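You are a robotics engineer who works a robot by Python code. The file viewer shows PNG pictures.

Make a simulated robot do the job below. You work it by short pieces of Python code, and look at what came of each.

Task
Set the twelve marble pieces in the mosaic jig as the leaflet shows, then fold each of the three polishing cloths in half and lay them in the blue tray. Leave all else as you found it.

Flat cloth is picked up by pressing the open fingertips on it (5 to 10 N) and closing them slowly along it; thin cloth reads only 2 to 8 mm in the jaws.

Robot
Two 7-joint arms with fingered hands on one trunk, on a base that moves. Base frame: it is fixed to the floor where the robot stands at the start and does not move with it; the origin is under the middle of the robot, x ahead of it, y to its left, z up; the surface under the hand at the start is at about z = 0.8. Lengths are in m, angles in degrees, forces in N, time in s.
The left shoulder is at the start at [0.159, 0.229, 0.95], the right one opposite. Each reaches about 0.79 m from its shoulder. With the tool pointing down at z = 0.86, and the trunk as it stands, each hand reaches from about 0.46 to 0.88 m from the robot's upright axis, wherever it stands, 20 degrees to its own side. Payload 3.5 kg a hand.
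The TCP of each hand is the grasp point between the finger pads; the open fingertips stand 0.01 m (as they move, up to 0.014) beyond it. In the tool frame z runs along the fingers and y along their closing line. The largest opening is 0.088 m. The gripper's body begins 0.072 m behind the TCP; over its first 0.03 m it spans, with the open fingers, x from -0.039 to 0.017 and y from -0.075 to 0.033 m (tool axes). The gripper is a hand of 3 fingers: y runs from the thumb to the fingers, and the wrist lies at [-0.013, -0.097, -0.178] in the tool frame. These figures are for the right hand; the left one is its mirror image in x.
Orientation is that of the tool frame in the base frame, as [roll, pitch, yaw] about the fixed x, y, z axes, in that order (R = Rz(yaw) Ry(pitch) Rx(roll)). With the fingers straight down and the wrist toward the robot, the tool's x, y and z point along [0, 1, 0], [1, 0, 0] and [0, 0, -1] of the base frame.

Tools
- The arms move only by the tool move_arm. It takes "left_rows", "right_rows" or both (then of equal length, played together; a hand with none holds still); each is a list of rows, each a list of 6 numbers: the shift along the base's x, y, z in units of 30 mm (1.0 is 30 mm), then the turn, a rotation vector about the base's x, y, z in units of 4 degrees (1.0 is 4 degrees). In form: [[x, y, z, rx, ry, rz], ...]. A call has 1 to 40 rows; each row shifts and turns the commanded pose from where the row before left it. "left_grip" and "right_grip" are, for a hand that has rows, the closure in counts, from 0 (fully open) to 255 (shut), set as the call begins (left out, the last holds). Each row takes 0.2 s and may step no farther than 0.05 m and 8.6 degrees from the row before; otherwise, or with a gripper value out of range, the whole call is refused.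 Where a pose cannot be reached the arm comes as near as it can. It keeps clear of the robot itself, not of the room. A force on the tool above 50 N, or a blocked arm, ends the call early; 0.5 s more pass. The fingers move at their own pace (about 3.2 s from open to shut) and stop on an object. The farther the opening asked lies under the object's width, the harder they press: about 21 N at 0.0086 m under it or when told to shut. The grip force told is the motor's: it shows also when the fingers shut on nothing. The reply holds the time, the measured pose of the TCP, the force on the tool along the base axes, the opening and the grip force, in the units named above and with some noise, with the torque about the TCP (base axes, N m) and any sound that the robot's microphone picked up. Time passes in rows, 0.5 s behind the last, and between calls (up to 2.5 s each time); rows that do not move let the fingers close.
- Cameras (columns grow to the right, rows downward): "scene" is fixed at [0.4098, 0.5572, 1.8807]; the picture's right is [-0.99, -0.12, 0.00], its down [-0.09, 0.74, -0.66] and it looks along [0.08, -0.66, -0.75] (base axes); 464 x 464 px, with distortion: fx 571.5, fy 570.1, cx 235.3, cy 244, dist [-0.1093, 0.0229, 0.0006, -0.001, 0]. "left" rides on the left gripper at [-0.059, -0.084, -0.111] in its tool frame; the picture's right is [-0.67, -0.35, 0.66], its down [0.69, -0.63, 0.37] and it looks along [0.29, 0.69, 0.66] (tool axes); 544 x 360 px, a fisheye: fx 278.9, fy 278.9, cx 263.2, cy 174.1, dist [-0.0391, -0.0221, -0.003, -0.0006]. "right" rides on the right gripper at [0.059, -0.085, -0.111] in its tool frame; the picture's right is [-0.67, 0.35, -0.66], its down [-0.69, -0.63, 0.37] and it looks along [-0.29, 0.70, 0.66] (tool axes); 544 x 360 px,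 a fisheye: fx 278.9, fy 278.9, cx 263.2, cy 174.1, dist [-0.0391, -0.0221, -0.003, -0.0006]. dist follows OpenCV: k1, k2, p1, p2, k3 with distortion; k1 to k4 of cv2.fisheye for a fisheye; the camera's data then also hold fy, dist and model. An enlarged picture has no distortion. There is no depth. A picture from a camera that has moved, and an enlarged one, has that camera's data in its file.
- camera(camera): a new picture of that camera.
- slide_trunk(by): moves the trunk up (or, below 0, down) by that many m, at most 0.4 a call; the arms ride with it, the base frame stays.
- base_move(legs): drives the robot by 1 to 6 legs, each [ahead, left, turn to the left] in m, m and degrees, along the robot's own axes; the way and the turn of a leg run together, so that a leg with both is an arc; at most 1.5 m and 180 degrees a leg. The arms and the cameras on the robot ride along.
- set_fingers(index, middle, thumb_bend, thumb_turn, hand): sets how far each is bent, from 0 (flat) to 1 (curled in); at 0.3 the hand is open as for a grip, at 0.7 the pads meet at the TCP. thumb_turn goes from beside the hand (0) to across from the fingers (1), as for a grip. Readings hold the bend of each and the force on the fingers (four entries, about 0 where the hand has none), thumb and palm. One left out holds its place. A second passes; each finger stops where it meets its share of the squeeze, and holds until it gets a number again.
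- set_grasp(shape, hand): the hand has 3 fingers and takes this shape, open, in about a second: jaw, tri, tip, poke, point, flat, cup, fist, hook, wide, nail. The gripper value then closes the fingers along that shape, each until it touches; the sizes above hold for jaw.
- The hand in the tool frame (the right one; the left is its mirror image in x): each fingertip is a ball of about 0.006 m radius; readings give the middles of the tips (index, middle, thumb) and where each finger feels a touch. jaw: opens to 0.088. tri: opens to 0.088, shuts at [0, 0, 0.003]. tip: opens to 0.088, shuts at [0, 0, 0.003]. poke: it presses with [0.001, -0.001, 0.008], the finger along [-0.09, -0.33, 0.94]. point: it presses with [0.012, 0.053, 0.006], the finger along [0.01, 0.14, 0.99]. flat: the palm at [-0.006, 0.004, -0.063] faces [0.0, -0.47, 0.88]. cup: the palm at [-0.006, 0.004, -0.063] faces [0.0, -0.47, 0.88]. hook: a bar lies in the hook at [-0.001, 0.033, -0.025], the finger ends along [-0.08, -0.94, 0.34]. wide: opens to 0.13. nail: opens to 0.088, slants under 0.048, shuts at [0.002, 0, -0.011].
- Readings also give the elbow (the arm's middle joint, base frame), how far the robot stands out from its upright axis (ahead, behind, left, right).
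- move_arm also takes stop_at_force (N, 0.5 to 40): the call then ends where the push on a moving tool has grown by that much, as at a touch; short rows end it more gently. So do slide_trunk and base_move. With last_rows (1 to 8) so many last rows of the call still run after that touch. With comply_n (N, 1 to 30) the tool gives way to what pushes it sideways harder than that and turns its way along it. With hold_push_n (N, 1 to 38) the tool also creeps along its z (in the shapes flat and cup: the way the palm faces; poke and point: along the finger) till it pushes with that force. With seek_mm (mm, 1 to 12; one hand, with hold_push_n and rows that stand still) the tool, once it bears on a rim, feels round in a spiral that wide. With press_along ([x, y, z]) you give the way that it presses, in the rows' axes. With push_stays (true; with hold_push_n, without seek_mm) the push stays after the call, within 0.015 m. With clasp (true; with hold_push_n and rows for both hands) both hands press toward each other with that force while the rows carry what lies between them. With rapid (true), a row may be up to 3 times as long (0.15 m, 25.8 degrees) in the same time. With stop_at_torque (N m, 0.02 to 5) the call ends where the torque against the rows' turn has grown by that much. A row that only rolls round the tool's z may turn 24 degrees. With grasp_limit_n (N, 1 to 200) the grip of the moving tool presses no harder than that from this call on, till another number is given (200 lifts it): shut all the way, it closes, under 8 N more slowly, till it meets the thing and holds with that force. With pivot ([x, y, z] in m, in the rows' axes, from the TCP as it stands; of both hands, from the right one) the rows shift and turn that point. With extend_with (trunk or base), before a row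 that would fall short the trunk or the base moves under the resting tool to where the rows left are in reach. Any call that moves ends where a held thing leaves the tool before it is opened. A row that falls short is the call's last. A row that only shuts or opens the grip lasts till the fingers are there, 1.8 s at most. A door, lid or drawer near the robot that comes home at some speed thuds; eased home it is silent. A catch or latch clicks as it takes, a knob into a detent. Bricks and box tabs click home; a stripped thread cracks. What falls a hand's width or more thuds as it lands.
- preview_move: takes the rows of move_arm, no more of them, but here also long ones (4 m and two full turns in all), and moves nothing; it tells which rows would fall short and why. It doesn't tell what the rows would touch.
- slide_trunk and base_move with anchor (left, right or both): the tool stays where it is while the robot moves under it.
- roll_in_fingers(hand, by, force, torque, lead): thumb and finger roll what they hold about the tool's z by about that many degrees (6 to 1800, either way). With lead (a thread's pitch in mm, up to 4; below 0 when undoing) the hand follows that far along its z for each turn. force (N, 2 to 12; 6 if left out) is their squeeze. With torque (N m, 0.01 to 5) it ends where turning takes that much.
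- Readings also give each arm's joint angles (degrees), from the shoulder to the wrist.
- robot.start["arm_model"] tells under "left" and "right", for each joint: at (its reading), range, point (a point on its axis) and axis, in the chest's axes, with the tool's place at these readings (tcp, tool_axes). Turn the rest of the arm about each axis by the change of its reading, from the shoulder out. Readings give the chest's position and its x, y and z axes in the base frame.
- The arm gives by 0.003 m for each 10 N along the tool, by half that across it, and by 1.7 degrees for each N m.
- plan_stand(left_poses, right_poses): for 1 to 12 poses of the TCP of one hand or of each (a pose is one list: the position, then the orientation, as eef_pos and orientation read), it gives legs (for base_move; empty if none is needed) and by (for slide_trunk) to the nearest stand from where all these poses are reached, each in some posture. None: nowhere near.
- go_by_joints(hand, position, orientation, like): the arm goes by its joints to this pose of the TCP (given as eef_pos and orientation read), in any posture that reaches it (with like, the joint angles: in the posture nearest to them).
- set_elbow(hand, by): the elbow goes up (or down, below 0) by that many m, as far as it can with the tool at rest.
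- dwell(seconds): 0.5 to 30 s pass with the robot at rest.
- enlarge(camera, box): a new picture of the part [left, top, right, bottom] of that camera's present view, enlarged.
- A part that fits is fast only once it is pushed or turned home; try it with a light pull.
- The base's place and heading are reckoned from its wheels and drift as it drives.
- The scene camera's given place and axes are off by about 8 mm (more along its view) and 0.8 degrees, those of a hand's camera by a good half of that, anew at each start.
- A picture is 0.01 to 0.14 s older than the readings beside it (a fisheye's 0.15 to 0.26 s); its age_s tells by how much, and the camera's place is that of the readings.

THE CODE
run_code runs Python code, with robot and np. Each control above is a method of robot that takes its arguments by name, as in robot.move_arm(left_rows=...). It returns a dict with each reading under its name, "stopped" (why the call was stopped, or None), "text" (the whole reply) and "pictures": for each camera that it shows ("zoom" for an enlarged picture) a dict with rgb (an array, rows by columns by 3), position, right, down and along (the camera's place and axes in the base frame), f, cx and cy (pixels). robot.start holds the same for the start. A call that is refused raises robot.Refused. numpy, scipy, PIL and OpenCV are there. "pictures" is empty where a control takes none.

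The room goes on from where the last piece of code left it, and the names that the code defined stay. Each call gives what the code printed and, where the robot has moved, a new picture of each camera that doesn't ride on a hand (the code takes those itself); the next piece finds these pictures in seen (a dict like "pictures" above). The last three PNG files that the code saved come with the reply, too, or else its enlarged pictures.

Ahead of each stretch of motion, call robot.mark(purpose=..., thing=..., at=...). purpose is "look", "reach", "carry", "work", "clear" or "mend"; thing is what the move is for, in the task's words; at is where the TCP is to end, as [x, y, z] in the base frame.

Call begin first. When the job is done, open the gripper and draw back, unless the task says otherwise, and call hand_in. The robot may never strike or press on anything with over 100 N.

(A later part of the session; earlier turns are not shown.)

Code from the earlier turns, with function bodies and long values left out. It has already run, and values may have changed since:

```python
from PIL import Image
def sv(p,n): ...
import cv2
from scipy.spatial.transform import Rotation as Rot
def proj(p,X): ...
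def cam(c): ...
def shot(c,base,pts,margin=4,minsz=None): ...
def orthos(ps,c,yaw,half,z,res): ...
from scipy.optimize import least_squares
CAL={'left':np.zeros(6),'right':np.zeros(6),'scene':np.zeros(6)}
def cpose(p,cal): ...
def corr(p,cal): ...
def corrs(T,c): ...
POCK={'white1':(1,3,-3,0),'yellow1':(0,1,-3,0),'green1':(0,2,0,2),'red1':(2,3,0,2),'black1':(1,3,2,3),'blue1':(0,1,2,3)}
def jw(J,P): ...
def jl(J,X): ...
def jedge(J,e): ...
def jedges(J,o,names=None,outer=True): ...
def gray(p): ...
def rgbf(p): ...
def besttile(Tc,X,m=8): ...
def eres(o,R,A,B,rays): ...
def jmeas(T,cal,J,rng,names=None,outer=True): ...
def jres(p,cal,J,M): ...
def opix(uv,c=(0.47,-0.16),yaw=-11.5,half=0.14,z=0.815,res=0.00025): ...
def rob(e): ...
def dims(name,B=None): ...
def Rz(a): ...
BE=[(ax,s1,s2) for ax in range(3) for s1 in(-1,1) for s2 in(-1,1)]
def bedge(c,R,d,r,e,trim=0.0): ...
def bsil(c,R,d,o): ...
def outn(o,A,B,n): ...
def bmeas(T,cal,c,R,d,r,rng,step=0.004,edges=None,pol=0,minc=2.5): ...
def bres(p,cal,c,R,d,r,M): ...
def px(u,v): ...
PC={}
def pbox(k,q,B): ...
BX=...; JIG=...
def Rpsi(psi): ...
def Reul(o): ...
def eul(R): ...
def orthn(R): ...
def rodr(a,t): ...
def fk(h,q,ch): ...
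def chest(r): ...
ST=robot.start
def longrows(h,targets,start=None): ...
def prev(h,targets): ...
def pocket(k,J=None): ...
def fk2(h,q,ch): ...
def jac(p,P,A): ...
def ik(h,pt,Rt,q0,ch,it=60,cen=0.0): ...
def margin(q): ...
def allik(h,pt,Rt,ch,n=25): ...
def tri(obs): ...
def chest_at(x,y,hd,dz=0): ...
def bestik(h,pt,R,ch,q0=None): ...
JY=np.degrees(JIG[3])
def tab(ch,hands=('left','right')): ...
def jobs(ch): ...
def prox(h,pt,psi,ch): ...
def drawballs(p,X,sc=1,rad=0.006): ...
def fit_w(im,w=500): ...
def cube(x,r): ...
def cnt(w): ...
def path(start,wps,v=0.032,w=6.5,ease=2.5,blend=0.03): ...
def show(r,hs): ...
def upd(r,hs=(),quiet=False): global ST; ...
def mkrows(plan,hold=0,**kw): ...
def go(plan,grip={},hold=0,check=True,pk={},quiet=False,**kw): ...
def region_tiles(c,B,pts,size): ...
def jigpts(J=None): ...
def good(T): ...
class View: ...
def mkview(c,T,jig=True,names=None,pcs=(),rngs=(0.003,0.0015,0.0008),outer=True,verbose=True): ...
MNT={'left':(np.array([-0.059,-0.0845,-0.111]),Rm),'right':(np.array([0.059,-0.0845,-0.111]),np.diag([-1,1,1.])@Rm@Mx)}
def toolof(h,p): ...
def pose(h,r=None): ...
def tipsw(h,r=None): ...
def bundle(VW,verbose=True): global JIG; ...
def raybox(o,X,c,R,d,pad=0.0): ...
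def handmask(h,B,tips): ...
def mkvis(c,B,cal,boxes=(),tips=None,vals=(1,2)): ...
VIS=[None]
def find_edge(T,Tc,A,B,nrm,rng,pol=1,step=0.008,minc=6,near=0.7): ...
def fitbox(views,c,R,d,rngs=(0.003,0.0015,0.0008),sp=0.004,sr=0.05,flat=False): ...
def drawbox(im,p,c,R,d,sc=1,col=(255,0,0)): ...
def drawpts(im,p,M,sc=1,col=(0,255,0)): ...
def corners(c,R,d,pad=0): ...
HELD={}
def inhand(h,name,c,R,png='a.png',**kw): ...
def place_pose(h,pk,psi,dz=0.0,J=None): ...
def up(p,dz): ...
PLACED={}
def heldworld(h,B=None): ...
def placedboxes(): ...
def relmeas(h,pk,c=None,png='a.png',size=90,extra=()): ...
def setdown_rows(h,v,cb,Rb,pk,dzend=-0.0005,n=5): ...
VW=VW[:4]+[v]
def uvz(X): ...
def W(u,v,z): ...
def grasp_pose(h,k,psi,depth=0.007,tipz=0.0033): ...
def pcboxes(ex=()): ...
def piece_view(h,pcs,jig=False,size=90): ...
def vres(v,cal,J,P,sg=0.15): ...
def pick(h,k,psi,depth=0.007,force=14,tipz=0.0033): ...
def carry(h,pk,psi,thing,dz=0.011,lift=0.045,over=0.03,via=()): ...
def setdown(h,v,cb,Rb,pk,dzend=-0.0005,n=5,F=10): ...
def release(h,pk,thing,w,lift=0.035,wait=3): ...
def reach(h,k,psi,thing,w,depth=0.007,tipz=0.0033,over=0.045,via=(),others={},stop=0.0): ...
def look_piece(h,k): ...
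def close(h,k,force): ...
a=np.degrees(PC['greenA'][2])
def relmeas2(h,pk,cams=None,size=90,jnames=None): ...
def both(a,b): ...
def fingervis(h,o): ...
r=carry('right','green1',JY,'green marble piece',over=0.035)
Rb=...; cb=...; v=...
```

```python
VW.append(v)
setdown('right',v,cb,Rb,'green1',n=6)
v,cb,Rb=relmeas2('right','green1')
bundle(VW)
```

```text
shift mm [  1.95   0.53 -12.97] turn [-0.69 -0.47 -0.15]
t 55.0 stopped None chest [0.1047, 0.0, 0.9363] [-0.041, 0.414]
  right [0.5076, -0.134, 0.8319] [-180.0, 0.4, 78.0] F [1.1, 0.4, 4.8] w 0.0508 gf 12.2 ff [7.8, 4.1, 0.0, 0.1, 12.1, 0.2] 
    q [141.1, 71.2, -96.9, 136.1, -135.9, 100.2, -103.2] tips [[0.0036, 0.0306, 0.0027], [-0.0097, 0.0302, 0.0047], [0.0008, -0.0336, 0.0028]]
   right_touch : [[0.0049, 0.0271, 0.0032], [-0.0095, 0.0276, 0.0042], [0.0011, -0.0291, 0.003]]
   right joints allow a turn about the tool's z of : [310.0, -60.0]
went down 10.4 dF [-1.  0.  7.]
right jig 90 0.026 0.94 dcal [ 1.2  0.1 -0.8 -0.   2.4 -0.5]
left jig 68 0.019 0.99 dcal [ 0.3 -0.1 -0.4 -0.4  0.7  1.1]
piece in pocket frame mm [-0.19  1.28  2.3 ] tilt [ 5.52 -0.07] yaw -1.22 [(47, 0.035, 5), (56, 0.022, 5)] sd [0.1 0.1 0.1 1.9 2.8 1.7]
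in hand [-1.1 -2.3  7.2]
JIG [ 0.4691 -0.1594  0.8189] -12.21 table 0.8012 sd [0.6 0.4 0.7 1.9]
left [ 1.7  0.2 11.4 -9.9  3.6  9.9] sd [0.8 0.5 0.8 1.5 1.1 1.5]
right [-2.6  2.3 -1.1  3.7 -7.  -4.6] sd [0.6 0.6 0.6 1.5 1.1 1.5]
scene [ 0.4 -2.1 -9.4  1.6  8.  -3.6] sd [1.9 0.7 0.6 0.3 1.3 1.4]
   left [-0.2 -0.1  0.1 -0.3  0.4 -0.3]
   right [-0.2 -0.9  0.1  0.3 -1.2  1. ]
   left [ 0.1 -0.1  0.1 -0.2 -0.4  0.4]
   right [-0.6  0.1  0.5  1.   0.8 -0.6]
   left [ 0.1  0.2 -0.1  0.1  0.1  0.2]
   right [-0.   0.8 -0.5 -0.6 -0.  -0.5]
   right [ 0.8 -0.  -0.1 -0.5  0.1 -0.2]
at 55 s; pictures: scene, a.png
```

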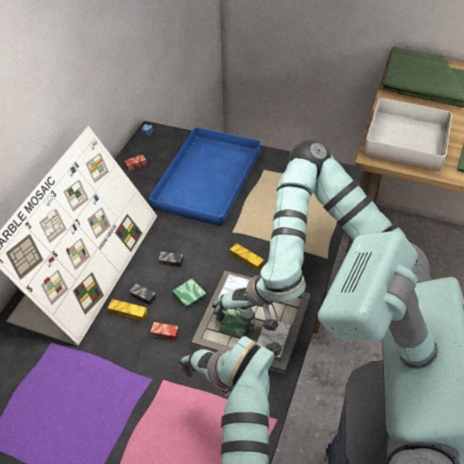

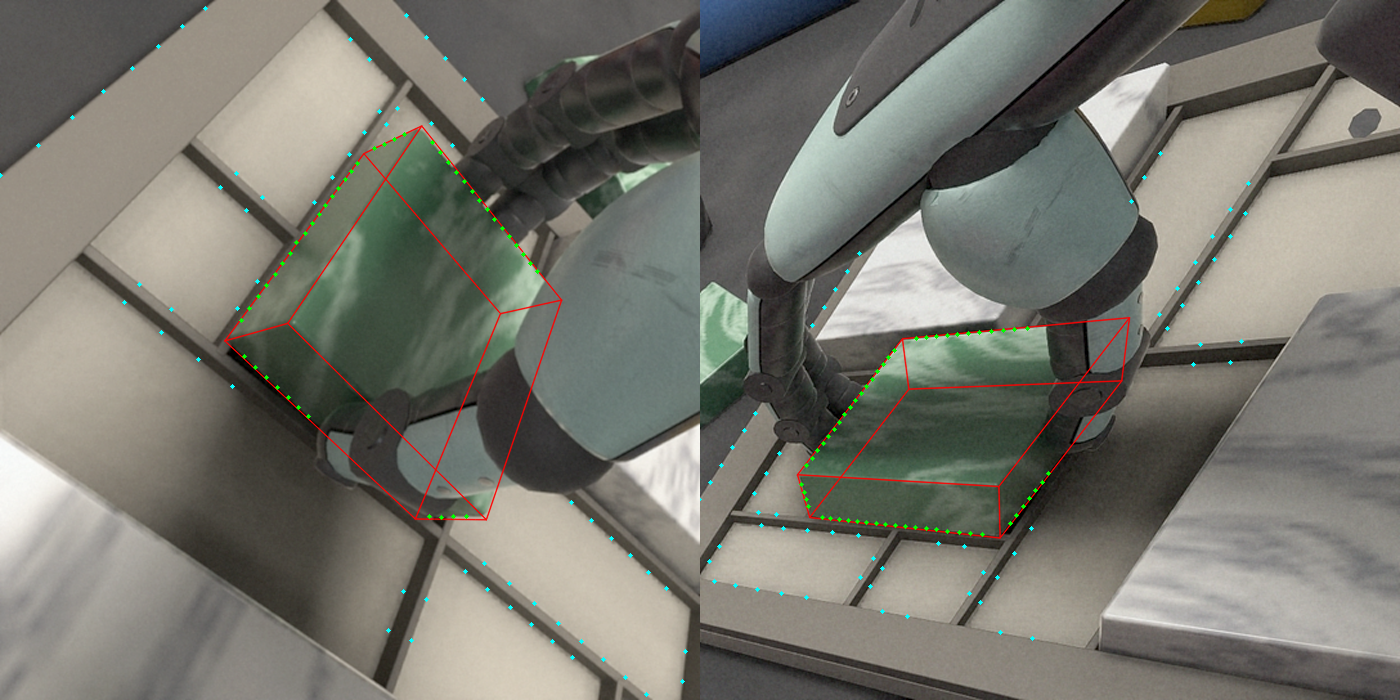

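```python
U=np.array([np.cos(JIG[3]),np.sin(JIG[3]),0]);V=np.array([-U[1],U[0],0])
def row(du=0,dv=0,dz=0,ru=0,rv=0,rz=0): return np.r_[(du*U+dv*V+[0,0,dz])/30,(ru*U+rv*V+[0,0,rz])/4].tolist()
robot.mark(purpose='mend',thing='green marble piece',at=(pose('right')[0]-0.0018*V-[0,0,.002]).tolist())
r=upd(robot.move_arm(right_rows=[row(0.1,-0.9,1,rz=.4),row(0.1,-0.9,0,rz=.4),row(dz=-1),row(),row()],stop_at_force=10),['right'])
v,cb,Rb=relmeas2('right','green1')
```

```text
t 56.2 stopped None chest [0.1055, 0.0001, 0.936] [-0.041, 0.414]
  right [0.5079, -0.1353, 0.8301] [179.9, 0.9, 78.4] F [0.1, 1.8, -2.1] w 0.0508 gf 11.9 ff [7.4, 4.5, 0.0, 0.0, 11.8, 0.0] 
    q [141.2, 71.3, -97.2, 136.3, -136.2, 100.3, -103.6] tips [[0.0053, 0.0312, 0.0033], [-0.0097, 0.0302, 0.0047], [0.0, -0.033, 0.0023]]
   left_mean force : [0.49, 1.34, -0.42]
   right_mean force : [0.01, 1.69, -2.07]
   right_touch : [[0.0054, 0.0275, 0.0032], [-0.009, 0.028, 0.004], [0.0, -0.0286, 0.0028]]
   right joints allow a turn about the tool's z of : [310.0, -60.0]
right jig 88 0.028 0.92 dcal [ 0.5 -0.5 -0.4 -0.4  2.1 -0.6]
left jig 70 0.022 0.94 dcal [ 0.4 -0.1 -0.4  0.2  1.   0.7]
piece in pocket frame mm [-0.99  0.3   1.79] tilt [3.59 0.26] yaw -0.25 [(35, 0.051, 6), (48, 0.054, 5)] sd [0.1 0.1 0.1 2.5 3.9 2. ]
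in hand [-0.9 -4.   5.4]
at 56 s; pictures: scene, a.png
```

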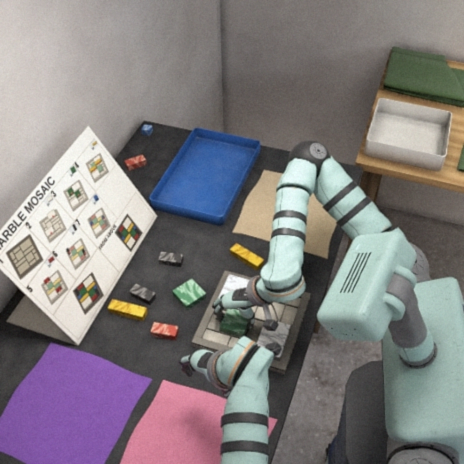

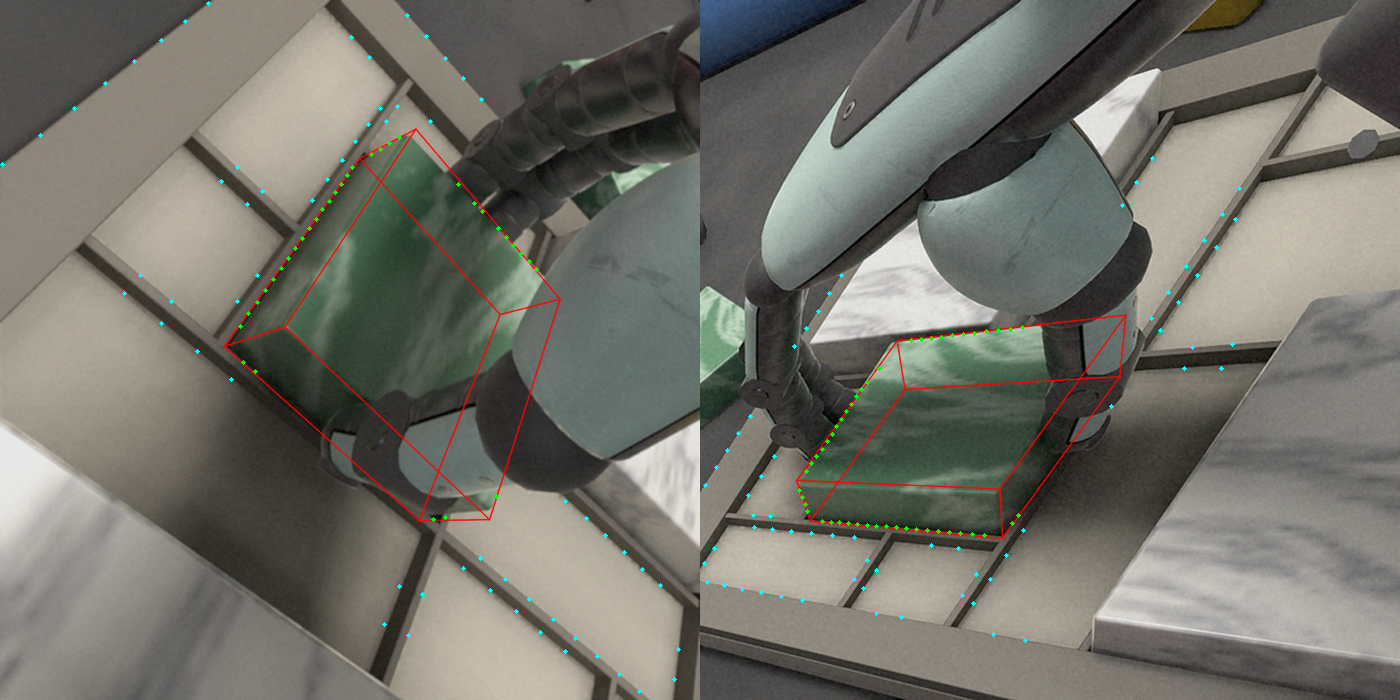

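```python
def notlow(X): return X[2]>JIG[2]+0.0005
def seated(pk,cams=('right','left'),holder=None,png='a.png',name=None,init=None):
    c0=pocket(pk)+[0,0,.01]; a0,a1,b0,b1=POCK[pk]; R0=Rz(JIG[3]+(np.pi/2 if b1-b0>a1-a0 else 0)); d=dims(pk)
    if init is not None: c0,R0=init
    others=[(c,R,dims(k)) for k,(c,R) in PLACED.items() if k!=pk]; views=[];vs=[];Bs=[]
    for c in cams:
        B=cam(c); T=region_tiles(c,B,jigpts(),90 if c==holder else 70)
        if c!=holder: T+=region_tiles(c,B,corners(c0,R0,d,0.004),55 if c!='scene' else 60)
        VIS[0]=mkvis(c,B,CAL[c],[(c0,R0,d)]+others+pcboxes([HELD[holder][0]] if holder in HELD else []))
        v=mkview(c,T,names=[k for k in POCK if k not in PLACED and k!=pk]); VIS[0]=None
        vis=both(notlow,mkvis(c,B,v.cal,others,vals=(1,) if c==holder else (1,2)))
        if holder and c!=holder: vis=both(vis,fingervis(holder,cpose(B,v.cal)[0]))
        views.append((v.T,v.cal,vis));vs.append(v);Bs.append(B)
    cb,Rb,Ms,info,sd=fitbox(views,c0,R0,d,rngs=(0.002,0.001,0.0006),sp=0.002,sr=0.04)
    err=Rz(-JIG[3])@(cb-pocket(pk)-[0,0,0.01]); e=eul(Rz(-JIG[3])@Rb@R0.T@Rz(JIG[3])) if init is None else eul(Rz(-JIG[3])@Rb)
    print(pk,'in pocket frame mm',(err*1000).round(2),'eul',e.round(2),info,'sd',(sd*1000).round(1))
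    ims=[]
    for v,B,M in zip(vs,Bs,Ms):
        z=corr(shot(v.c,corr(B,v.cal),corners(cb,Rb,d,0.012)),v.cal); sc=700/z['rgb'].shape[0]; im=cv2.resize(z['rgb'],(700,700),interpolation=cv2.INTER_CUBIC)
        im=(255*(im/255.)**0.75).astype(np.uint8)
        drawbox(im,z,cb,Rb,d,sc); drawpts(im,z,M,sc); ims.append(im)
    Image.fromarray(np.hstack(ims)).save(png); return cb,Rb
_=seated('green1',holder='right')
```

```text
right jig 88 0.03 0.91 dcal [ 0.5 -0.5 -0.4 -0.3  2.2 -0.7]
left jig 71 0.027 0.96 dcal [ 0.3  0.1 -0.2 -0.7  0.3  0.6]
green1 in pocket frame mm [ 0.31 -0.59  0.1 ] eul [ 1.02 -0.2   0.72] [(20, 0.02, 3), (32, 0.015, 3)] sd [0.1 0.1 0.1 4.3 5.1 3.7]
at 56 s; pictures: a.png
```

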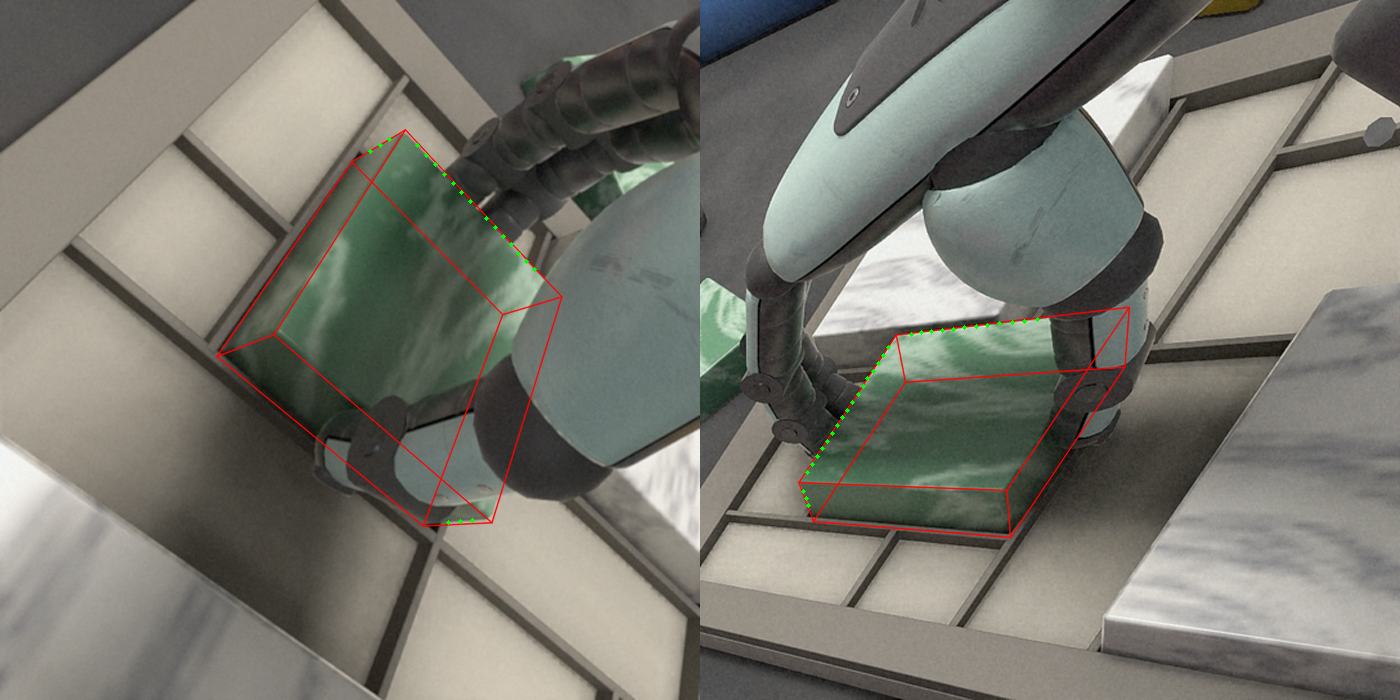

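```python
ch=chest(ST); qR=np.array(ST['right_joint angles']); qL=np.array(ST['left_joint angles'])
def fam(h,pt,psi,ch=ch):
    out=[]
    for q,P in allik(h,pt,Rpsi(psi),ch,n=14):
        if (q[5]>0)==(h=='right') and q[2]<0 and q[0]>60 and q[4]*(1 if h=='left' else -1)>0: out.append((round(margin(q)),q.round().tolist()))
    return max(out) if out else None
for h in('left','right'):
    for k in('yellowA','yellowB','redA','blackA','blackB','blueA'): print(h,k,fam(h,[*PC[k][:2],.82],np.degrees(PC[k][2])))
    for k in('yellow1','yellow2','red1','red2'): print(h,k,fam(h,pocket(k)+[0,0,.03],JY-90))
```

```text
left yellowA None
left yellowB (7, [133.0, -16.0, -63.0, 39.0, 85.0, -87.0, 79.0])
left redA (32, [138.0, 25.0, -98.0, 72.0, 103.0, -78.0, 100.0])
left blackA None
left blackB None
left blueA (0, [153.0, -23.0, -81.0, 42.0, 118.0, -107.0, 132.0])
left yellow1 (33, [109.0, 10.0, -45.0, 77.0, 114.0, -98.0, 13.0])
left yellow2 None
left red1 (39, [107.0, 16.0, -40.0, 70.0, 120.0, -104.0, 3.0])
left red2 (42, [118.0, 24.0, -61.0, 102.0, 116.0, -77.0, 24.0])
right yellowA (38, [132.0, 52.0, -104.0, 75.0, -117.0, 70.0, -133.0])
right yellowB None
right redA None
right blackA (37, [133.0, 59.0, -106.0, 83.0, -125.0, 79.0, -123.0])
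right blackB (23, [128.0, 84.0, -101.0, 96.0, -116.0, 63.0, -149.0])
right blueA None
right yellow1 (20, [150.0, 63.0, -111.0, 118.0, -115.0, 134.0, -55.0])
right yellow2 None
right red1 (21, [149.0, 46.0, -114.0, 94.0, -112.0, 132.0, -63.0])
right red2 (13, [148.0, 60.0, -99.0, 131.0, -103.0, 133.0, -35.0])
at 56 s; pictures: none, as the robot has not moved
```

```python
def trip(h,k,psi,pk,psi2,z=0.82):
    a=np.array([*PC[k][:2],z]); b=up(pocket(pk),0.028); p0,R0=pose(h)
    t=prev(h,[(up(p0,.04),R0),(up(a,.05),Rpsi(psi)),(a,Rpsi(psi)),(up(a,.05),Rpsi(psi)),(up(b,.04),Rpsi(psi2)),(b,Rpsi(psi2))])['text']
    print(h,k,round(psi),pk,round(psi2),':',t.split('\n')[0])
JY=np.degrees(JIG[3])
for k in('yellowA','yellowB','redA'):
    for pk in([k[:-1]+'1',k[:-1]+'2']): trip('right',k,np.degrees(PC[k][2]),pk,JY-90)
trip('left','greenB',np.degrees(PC['greenB'][2]),'green2',JY)
for k in('yellowB','redA'):
    for pk in([k[:-1]+'1',k[:-1]+'2']): trip('left',k,np.degrees(PC[k][2]),pk,JY-90)
```

```text
right yellowA -10 yellow1 -102 : every row is in reach
right yellowA -10 yellow2 -102 : every row is in reach
right yellowB -32 yellow1 -102 : every row is in reach
right yellowB -32 yellow2 -102 : every row is in reach
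right redA -4 red1 -102 : every row is in reach
right redA -4 red2 -102 : every row is in reach
left greenB -43 green2 -12 : left hand would fall short: row 5, 6 (row 5: the arm would meet the other arm; short by 0.135 m and 22.0 degrees; the last pose is in reach with the trunk moved by 0.1 m; with extend_with the robot looks for a place from which the rows are in reach)
left yellowB -32 yellow1 -102 : left hand would fall short: row 2, 3, 4, 5, 6 (row 2: the arm would meet the other arm; short by 0.268 m and 1.0 degrees; the last pose is in reach with the trunk moved by 0.15 m; with extend_with the robot looks for a place from which the rows are in reach)
left yellowB -32 yellow2 -102 : left hand would fall short: row 2, 3, 4, 5 (row 2: the arm would meet the other arm; short by 0.268 m and 1.0 degrees; another posture of the arm reaches the last pose; with extend_with the robot looks for a place from which the rows are in reach)
left redA -4 red1 -102 : every row is in reach
left redA -4 red2 -102 : left hand would fall short: row 5, 6 (row 5: the arm would meet the other arm; short by 0.206 m and 72.0 degrees; the last pose is in reach with the trunk moved by 0.15 m; with extend_with the robot looks for a place from which the rows are in reach)
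at 56 s; pictures: scene
```

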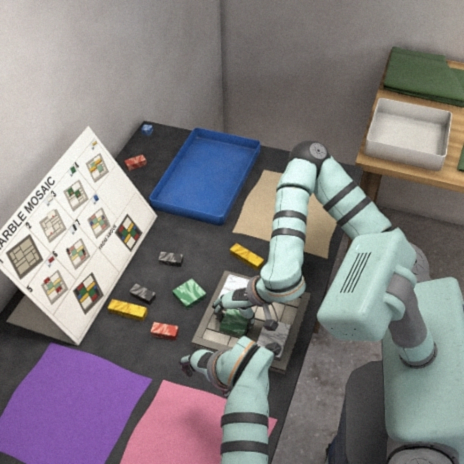

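```python
release('right','green1','green marble piece',0.066)
a=np.degrees(PC['greenB'][2]); pl,Rl=pose('left')
parkR=np.array([0.52,-0.43,0.90])
r=reach('left','greenB',a,'green marble piece',0.067,tipz=0.0035,via=[(pl+[0.02,-0.03,-0.005],Rpsi(-33),0.012)],over=0.055,others={'right':[(up(pose('right')[0],0.02)+[0,-0.04,0],Rpsi(-14)),(parkR,Rpsi(-25))]})
if r: look_piece('left','greenB'); sv(cam('left'),'b.png')
```

```text
t 58.8 stopped None chest [0.1053, -0.0001, 0.936] [-0.041, 0.414]
  right [0.5078, -0.1355, 0.8646] [179.9, 0.9, 78.5] F [1.3, -0.9, -2.1] w 0.0666 gf 0.1 ff [0.0, 0.1, 0.0, 0.0, 0.0, 0.1] 
    q [145.2, 72.7, -95.0, 134.1, -131.1, 102.2, -108.9] tips [[0.0053, 0.0387, 0.0024], [-0.0088, 0.0387, 0.0043], [-0.0002, -0.0391, 0.0023]]
   right joints allow a turn about the tool's z of : [320.0, -60.0]
t 63.5 stopped None chest [0.1056, -0.002, 0.9351] [-0.041, 0.414]
  left [0.6244, -0.2116, 0.8183] [179.7, -0.2, 46.9] F [-0.5, 2.0, -0.8] w 0.0659 gf 0.1 ff [0.0, 0.1, 0.0, 0.0, 0.1, 0.0] 
    q [121.6, 11.6, -66.4, 59.2, 90.9, -78.3, 55.4] tips [[-0.0047, 0.0391, 0.0029], [0.0097, 0.0399, 0.0031], [-0.0004, -0.0402, 0.0023]]
  right [0.5199, -0.4294, 0.8997] [-179.8, -0.4, 65.2] F [1.3, 0.1, -1.5] w 0.0666 gf 0.1 ff [0.0, 0.0, 0.1, 0.0, 0.0, 0.0] 
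    q [140.1, 118.9, -94.0, 121.4, -129.7, 97.6, -153.4] tips [[0.0053, 0.0387, 0.0024], [-0.0088, 0.0387, 0.0043], [-0.0002, -0.0391, 0.0023]]
   left joints allow a turn about the tool's z of : [40.0, -20.0]
   right joints allow a turn about the tool's z of : [320.0, -20.0]
off [ 0.5 -1.1  0.6]
piece in tool frame [ 2.3 -1.6  6.3] eul [ -0.   -0.8 -43.2] tool [179.8  -0.2  46.9] [(40, 0.038, 4)] [ 0.5  0.1  0.8 18.9 12.8  6. ]
at 64 s; pictures: scene, b.png
```

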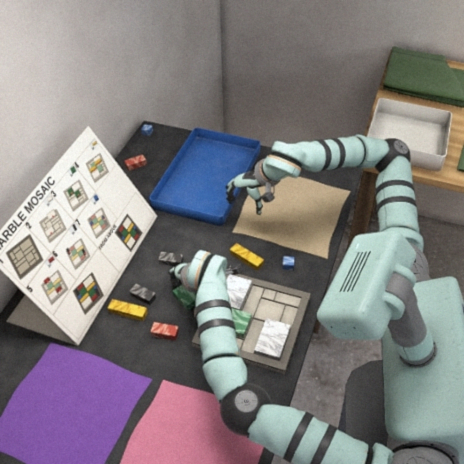

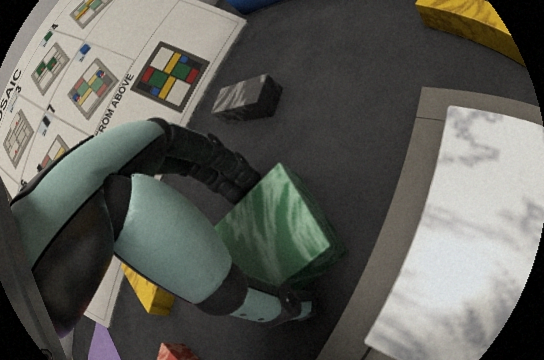

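```python
c,R=close('left','greenB',7)
r=carry('left','green2',JY,'green marble piece',dz=0.009,lift=0.058,over=0.036)
if r: v,cb,Rb=relmeas2('left','green2',cams=['left'])
```

```text
t 65.0 stopped None chest [0.1055, -0.0019, 0.9351] [-0.041, 0.414]
  left [0.6245, -0.2115, 0.8184] [179.7, -0.2, 46.9] F [-0.6, 2.1, -0.5] w 0.0518 gf 6.8 ff [4.2, 2.4, 0.1, 0.1, 6.9, 0.0] 
    q [121.6, 11.6, -66.4, 59.2, 90.9, -78.3, 55.4] tips [[-0.0052, 0.0309, 0.0037], [0.0093, 0.0327, 0.0039], [0.0003, -0.0331, 0.003]]
   left_mean force : [-0.43, 2.04, -0.67]
   left_touch : [[-0.005, 0.0272, 0.003], [0.0094, 0.0266, 0.0048], [-0.0005, -0.029, 0.0031]]
   right_mean force : [1.29, 0.1, -1.51]
   left joints allow a turn about the tool's z of : [40.0, -20.0]
in hand [ 0.9 -3.2  4.3] world eul [  0.98   3.54 -41.93] c [ 0.6221 -0.2097  0.8143] [(44, 0.022, 5)] sd [0.1 0.1 0.2 7.1 5.3 2.6]
t 68.8 stopped None chest [0.1051, -0.0021, 0.9354] [-0.041, 0.414]
  left [0.436, -0.1827, 0.8369] [176.2, 0.5, 76.5] F [-0.8, -0.8, -2.4] w 0.0524 gf 7.0 ff [4.5, 2.0, 0.0, 0.1, 6.5, 0.0] 
    q [143.8, 16.3, -82.7, 102.7, 105.0, -102.5, 139.5] tips [[-0.0054, 0.0324, 0.0043], [0.009, 0.0321, 0.0029], [0.0003, -0.0331, 0.003]]
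   left_mean force : [-0.82, -0.73, -2.37]
   left_touch : [[-0.0051, 0.0282, 0.0041], [0.0088, 0.0286, 0.0029], [-0.0001, -0.0297, 0.0034]]
   right_mean force : [2.2, 0.6, -1.49]
   left joints allow a turn about the tool's z of : [150.0, -10.0]
off [-0.7  0.1  0.3]
left jig 75 0.015 0.97 dcal [ 0.   0.3 -0.1 -1.8  0.4  2.4]
piece in pocket frame mm [-0.36  0.04  8.65] tilt [ 1.34 -0.5 ] yaw 0.52 [(44, 0.026, 5)] sd [0.2 0.1 0.2 5.9 6.7 2.6]
in hand [ 1.  -2.8  4.9]
at 69 s; pictures: scene, a.png
```

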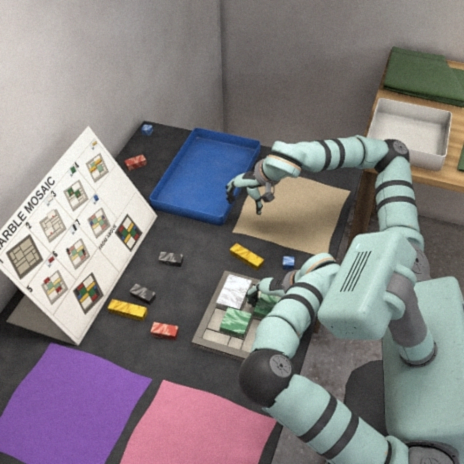

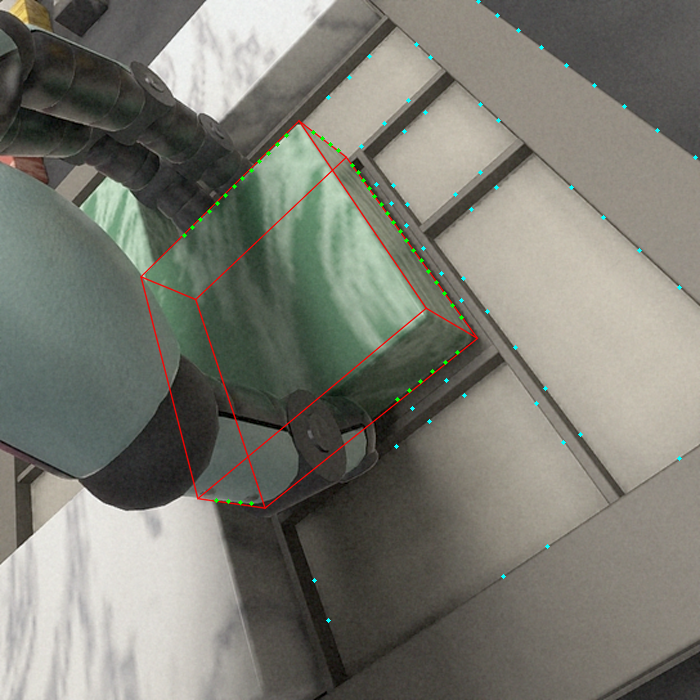

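```python
B=cam('left'); z=corr(shot('left',corr(B,v.cal),corners(cb,Rb,dims('green1'),0.003)),v.cal)
im=cv2.resize(z['rgb'],(1088,1088),interpolation=cv2.INTER_CUBIC); im=(255*(im/255.)**0.7).astype(np.uint8); Image.fromarray(im).save('a.png')
p,Rt=toolof('left',B); c_=p+Rt@np.array([0.002,-0.0008,0.0065]); R_=Rt@np.array([[0,1,0],[1,0,0],[0,0,-1.]])
im2=im.copy(); drawbox(im2,z,cb,Rb,dims('green1'),2); drawbox(im2,z,c_,R_,dims('green1'),2,(0,0,255)); Image.fromarray(im2).save('b.png')
S=cam('scene'); zz=corr(shot('scene',corr(S,CAL['scene']),corners(cb,Rb,dims('green1'),0.02)),CAL['scene']); im=cv2.resize(zz['rgb'],(928,928),interpolation=cv2.INTER_CUBIC); drawbox(im,zz,cb,Rb,dims('green1'),2); Image.fromarray(im).save('c.png')
```

```text
at 69 s; pictures: a.png, b.png, c.png
```

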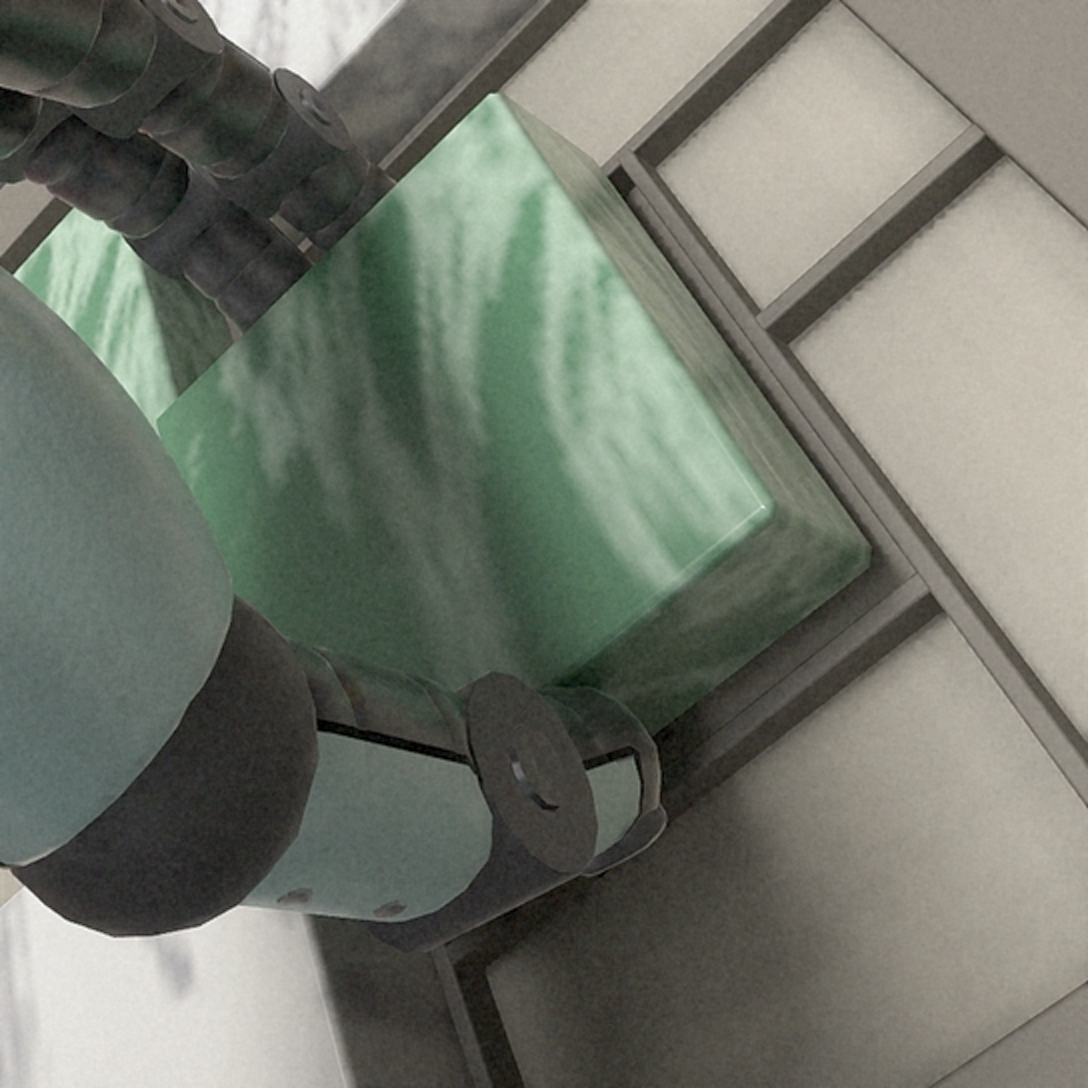

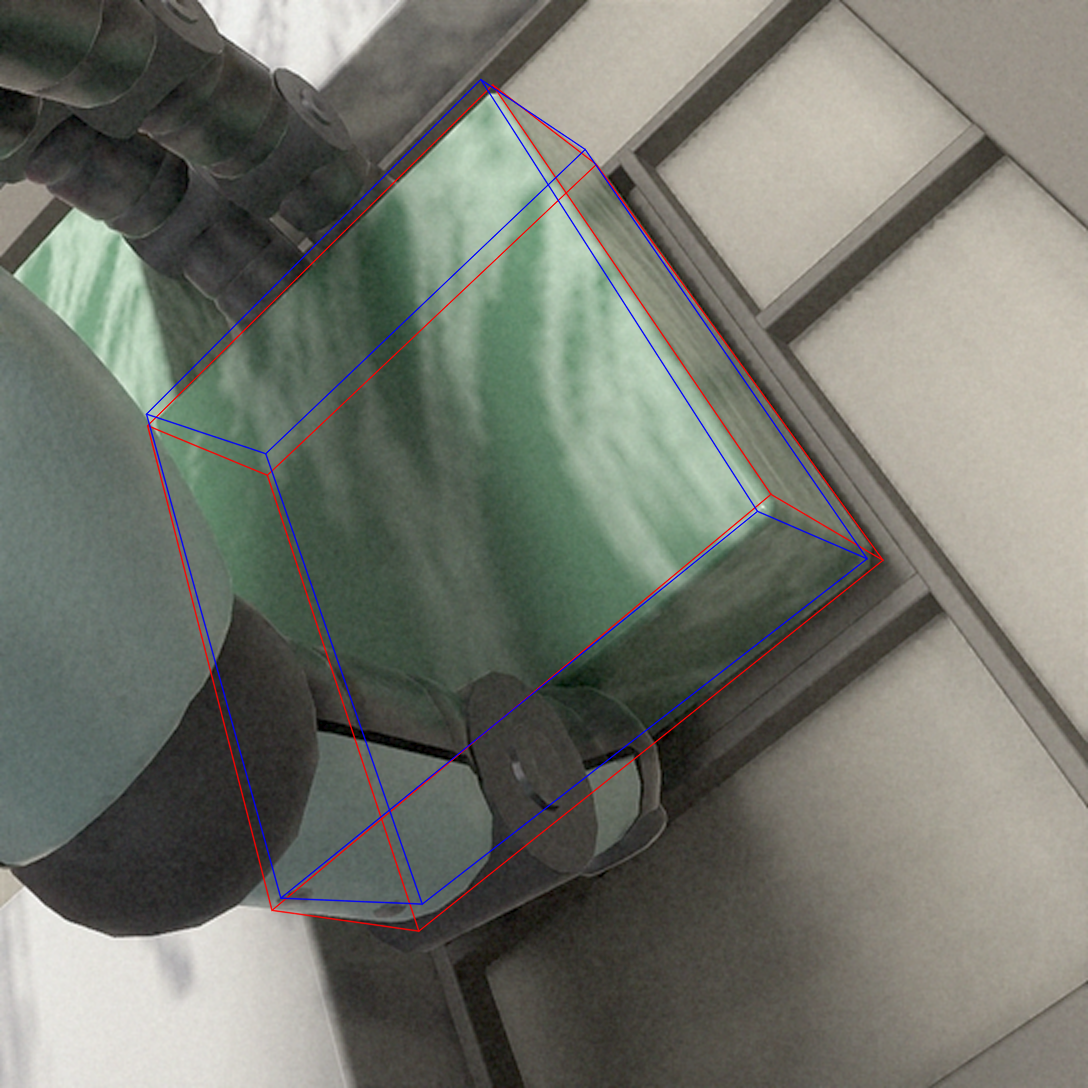

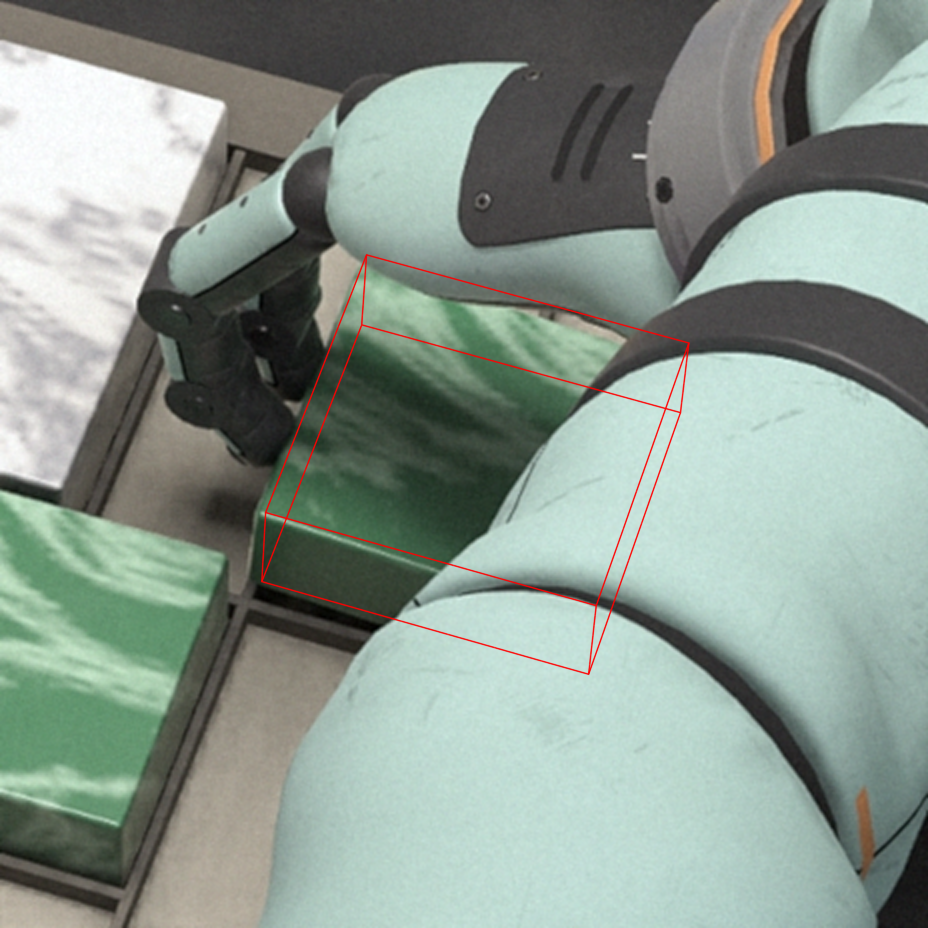

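```python
def handmask(h,B,tips):
    p,R=toolof(h,B); uv=proj(corr(B,CAL[h]),p+np.array(tips)@R.T)
    if h=='right': uv[:,0]=2*263.2-uv[:,0]
    m=np.zeros((360,544),np.uint8)
    def chain(P,val):
        for (a,ra),(b,rb) in zip(P[:-1],P[1:]):
            for t in np.linspace(0,1,25):
                q=np.array(a)*(1-t)+np.array(b)*t; cv2.circle(m,(int(q[0]),int(q[1])),int(ra*(1-t)+rb*t),val,-1)
    for k in(0,1): chain([(uv[k],13),(uv[k]*.55+np.array([160,135])*.45+[0,-8],21),((160,138),24)],2)
    chain([(uv[2]+[0,2],20),(uv[2]+[-21,6],27),(uv[2]+[-50,5],30),(uv[2]*.35+np.array([165,222])*.65+[-3,22],40),((175,238),58),((150,215),52),((60,260),110)],1)
    chain([((150,145),28),((60,200),55)],1)
    if h=='right': m=np.roll(m[:,::-1],-17,1); m[:,-17:]=1
    return m
def binner(c,R,d,o):
    ol=R.T@(o-c); E=[]
    for e in BE:
        ax,s1,s2=e; i,j=[k for k in range(3) if k!=ax]
        if (ol[i]*s1>d[i]/2+0.012) and (ol[j]*s2>d[j]/2+0.012): E.append(e)
    return E
def imeas(T,cal,c,R,d,r,rng):
    Tc=[corr(p,cal) for p in T]; o=Tc[0]['position']; M=[]
    for e in binner(c,R,d,o):
        A,B,n=bedge(c,R,d,r,e,0.0015); ry=find_edge(T,Tc,A+n*r,B+n*r,np.cross(B-A,A-o),rng,pol=0,step=0.005,minc=1.2)
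        if len(ry): M.append((e,ry))
    return M
def ires(p,cal,c,R,d,r,M):
    o,Rc=cpose(p,cal); out=[np.zeros(0)]
    for e,ry in M:
        A,B,n=bedge(c,R,d,r,e); out.append(eres(o,Rc,A+n*r,B+n*r,ry)*1000)
    return np.concatenate(out)
def fitbox(views,c,R,d,rngs=(0.003,0.0015,0.0008),sp=0.004,sr=0.05,flat=False,touch=None):
    c0,R0=c.copy(),R.copy(); x=np.zeros(6); r=BX[2]
    sig=np.r_[[sp]*3,[sr]*3] if not flat else np.r_[sp,sp,flat,0.004,0.004,sr]
    un=lambda x:(c0+x[:3],Rot.from_rotvec(x[3:]).as_matrix()@R0)
    def tres(x):
        if touch is None: return np.zeros(0)
        c,R=un(x); L=(touch[0]-c)@R; ax=np.argmax(np.abs(R.T@touch[1])); return (np.abs(L[:,ax])-d[ax]/2)/0.0006
    for rng in rngs:
        Ms=[];Is=[]
        for T,cal,vis in views:
            VIS[0]=vis; Ms.append(bmeas(T,cal,*un(x),d,r,rng,step=0.003,minc=2.0)); Is.append(imeas(T,cal,*un(x),d,r,max(rng,0.001))); VIS[0]=None
        sg=max(0.15,rng*150)
        f=lambda x:np.r_[np.concatenate([np.r_[rob(bres(T[0],cal,*un(x),d,r,M)/sg),rob(ires(T[0],cal,*un(x),d,r,I)/0.5)*0.7] for (T,cal,vis),M,I in zip(views,Ms,Is)]),x/sig,tres(x)]
        s=least_squares(f,x,x_scale=1e-3); x=s.x
    sd=np.sqrt(np.diag(np.linalg.inv(s.jac.T@s.jac))); info=[]
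    for (T,cal,vis),M,I in zip(views,Ms,Is):
        e=bres(T[0],cal,*un(x),d,r,M); i=ires(T[0],cal,*un(x),d,r,I)
        info.append('%d pts %d edges med %.2f | inner %d med %.2f'%(len(e),len(M),np.median(np.abs(e)) if len(e) else 0,len(i),np.median(np.abs(i)) if len(i) else 0))
    if touch is not None: info.append('touch %s'%(tres(x)*0.6).round(1))
    return (*un(x),[M+I for M,I in zip(Ms,Is)],info,sd)
def touchw(h,B,cal=None):
    if h+'_touch' not in ST: return None
    p,R=toolof(h,B); X=p+np.array([t for t in ST[h+'_touch'] if t is not None and len(t)==3])@R.T; y=R[:,1]
    if cal is not None:
        o0,Rc0=cpose(B,CAL[h]);o1,Rc1=cpose(B,cal); D=Rc1.T@Rc0; X=o1+(X-o0)@D.T
    return X,y
def inhand(h,name,c,R,png='a.png'):
    "the piece still stands on the table"
    B=cam(h); d=dims(name); T=good(region_tiles(h,B,corners(c,R,d,0.004),90))
    c,R,Ms,info,sd=fitbox([(T,CAL[h],mkvis(h,B,CAL[h],vals=(1,)))],c,R,d,flat=0.0006,touch=touchw(h,B))
    p,Rt=toolof(h,B); HELD[h]=(name,Rt.T@(c-p),Rt.T@R)
    print('in hand',(HELD[h][1]*1000).round(1),'world eul',eul(R).round(2),'c',c.round(4),info,'sd',(sd*1000).round(1))
    z=corr(shot(h,corr(B,CAL[h]),corners(c,R,d,0.008)),CAL[h]); im=cv2.resize(z['rgb'],None,fx=1.4,fy=1.4,interpolation=cv2.INTER_CUBIC); im=(255*(im/255.)**0.75).astype(np.uint8); drawbox(im,z,c,R,d,1.4); drawpts(im,z,Ms[0],1.4); Image.fromarray(im).save(png)
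    return c,R
def relmeas2(h,pk,cams=None,size=90,scenevis=None,rngs=(0.002,0.001,0.0006),low=False):
    cams=cams or [h,'left' if h=='right' else 'right']; cb,Rb,d=heldworld(h); vs=[];Bs=[]
    for c in cams:
        B=cam(c); T=region_tiles(c,B,np.vstack([jigpts(),corners(cb,Rb,d,0.004)]),size if c==h else 70)
        if c!=h: T+=region_tiles(c,B,corners(cb,Rb,d,0.004),55)
        vis=mkvis(c,B,CAL[c],[(cb,Rb,d)]+placedboxes()+pcboxes([HELD[h][0]]))
        if c!=h: vis=both(vis,armvis(cpose(B,CAL[c])[0],[x for x in('left','right') if x!=c]))
        VIS[0]=vis; v=mkview(c,T,names=[k for k in POCK if k not in PLACED]); VIS[0]=None; vs.append(v);Bs.append(B)
    o0,Rc0=cpose(Bs[0],CAL[h]);o1,Rc1=cpose(Bs[0],vs[0].cal); D=Rc1.T@Rc0; cb=o1+D@(cb-o0);Rb=D@Rb
    views=[]
    for v,B in zip(vs,Bs):
        vis=both(notlow,mkvis(v.c,B,v.cal,placedboxes(),vals=(1,) if v.c==h else (1,2)))
        if v.c!=h: o=cpose(B,v.cal)[0]; vis=both(both(vis,fingervis(h,o)),armvis(o,[x for x in('left','right') if x!=v.c]))
        views.append((v.T,v.cal,vis))
    cb,Rb,Ms,info,sd=fitbox(views,cb,Rb,d,rngs=rngs,sp=0.002,sr=0.03,touch=touchw(h,Bs[0],vs[0].cal))
    err=Rz(-JIG[3])@(cb-pocket(pk)-[0,0,0.01]); Rg=min((Rz(JIG[3]+k*np.pi/2) for k in range(4)),key=lambda R:Rot.from_matrix(R@Rb.T).magnitude())
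    e=Rz(-JIG[3])@Rot.from_matrix(Rb@Rg.T).as_rotvec(degrees=True); foot=Rz(-JIG[3])@(cb-Rb[:,2]*0.01-pocket(pk))
    print('centre off mm',(err*1000).round(2),'foot',(foot*1000).round(2),'turn about u,v,z',e.round(2),'\n',info,'sd',(sd*1000).round(1))
    ims=[]
    for v,B,M in zip(vs,Bs,Ms):
        z=corr(shot(v.c,corr(B,v.cal),corners(cb,Rb,d,0.010)),v.cal); sc=700/z['rgb'].shape[0]; im=cv2.resize(z['rgb'],(700,700),interpolation=cv2.INTER_CUBIC)
        im=(255*(im/255.)**0.75).astype(np.uint8)
        drawbox(im,z,cb,Rb,d,sc); drawpts(im,z,M,sc); drawpts(im,z,v.JM,sc,(0,255,255)); ims.append(im)
    Image.fromarray(np.hstack(ims)).save('a.png')
    p,Rt=toolof(h,Bs[0]); HELD[h]=(HELD[h][0],Rt.T@(o0+D.T@(cb-o1)-p),Rt.T@D.T@Rb); print('in hand',(HELD[h][1]*1000).round(1))
    return vs[0],cb,Rb
def armvis(o,hs):
    C=[];r=[]
    for h in hs:
        p,R,P,_=fk2(h,ST[h+'_joint angles'],chest(ST))
        for a,b,rad in((P[1],P[3],.052),(P[3],P[5],.046),(P[5],P[6],.052),(P[6],p+R@[0,-.035,-.095],.04),(p+R@[0,-.03,-.09],p+R@[0,.012,-.07],.025),(p+R@[0,-.03,-.075],p+R@[0,-.035,-.05],.02),(p+R@MNT[h][0],p+R@MNT[h][0],.022)):
            C+=list(np.linspace(a,b,12)); r+=[rad]*12
    C=np.array(C);r=np.array(r)
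    def vis(X):
        d=X-o;L=np.linalg.norm(d);d=d/L;s=(C-o)@d; return not ((np.linalg.norm(C-o-s[:,None]*d,axis=1)<r)&(s<L)&(s>0)).any()
    return vis
Rh=HELD['left'][2]; Rh0=min((np.array([[0,1,0],[1,0,0],[0,0,-1.]])@Rz(k*np.pi/2) for k in range(4)),key=lambda R:Rot.from_matrix(R@Rh.T).magnitude())
HELD['left']=('greenB',np.array([0.002,-0.001,0.0062]),Rh0)
v,cb,Rb=relmeas2('left','green2',cams=['left'])
v,cb,Rb=relmeas2('left','green2',cams=['left','scene'])
```

```text
left jig 74 0.015 0.97 dcal [ 0.   0.3 -0.1 -1.6  0.3  2.3]
centre off mm [2.27 0.88 5.28] foot [2.99 1.   5.31] turn about u,v,z [ 0.73 -4.13 -0.3 ] 
 ['28 pts 3 edges med 0.01 | inner 16 med 0.09', 'touch [0.2 0.8 0.8]'] sd [ 0.4  0.1  0.5  6.6 12.3  4.3]
in hand [ 1.9 -0.5  8.4]
left jig 74 0.014 0.97 dcal [ 0.   0.3 -0.1 -1.7  0.4  2.3]
scene jig 84 0.028 0.99 dcal [-0.2  0.7 -0.3 -0.5 -0.1  0.2]
centre off mm [1.61 0.67 6.05] foot [2.24 0.85 6.07] turn about u,v,z [ 1.06 -3.58 -0.2 ] 
 ['31 pts 3 edges med 0.04 | inner 16 med 0.05', '16 pts 3 edges med 0.04 | inner 8 med 0.24', 'touch [0.8 1.4 0.3]'] sd [0.1 0.  0.1 4.5 7.5 3. ]
in hand [ 1.7 -1.1  7.6]
at 69 s; pictures: a.png
```

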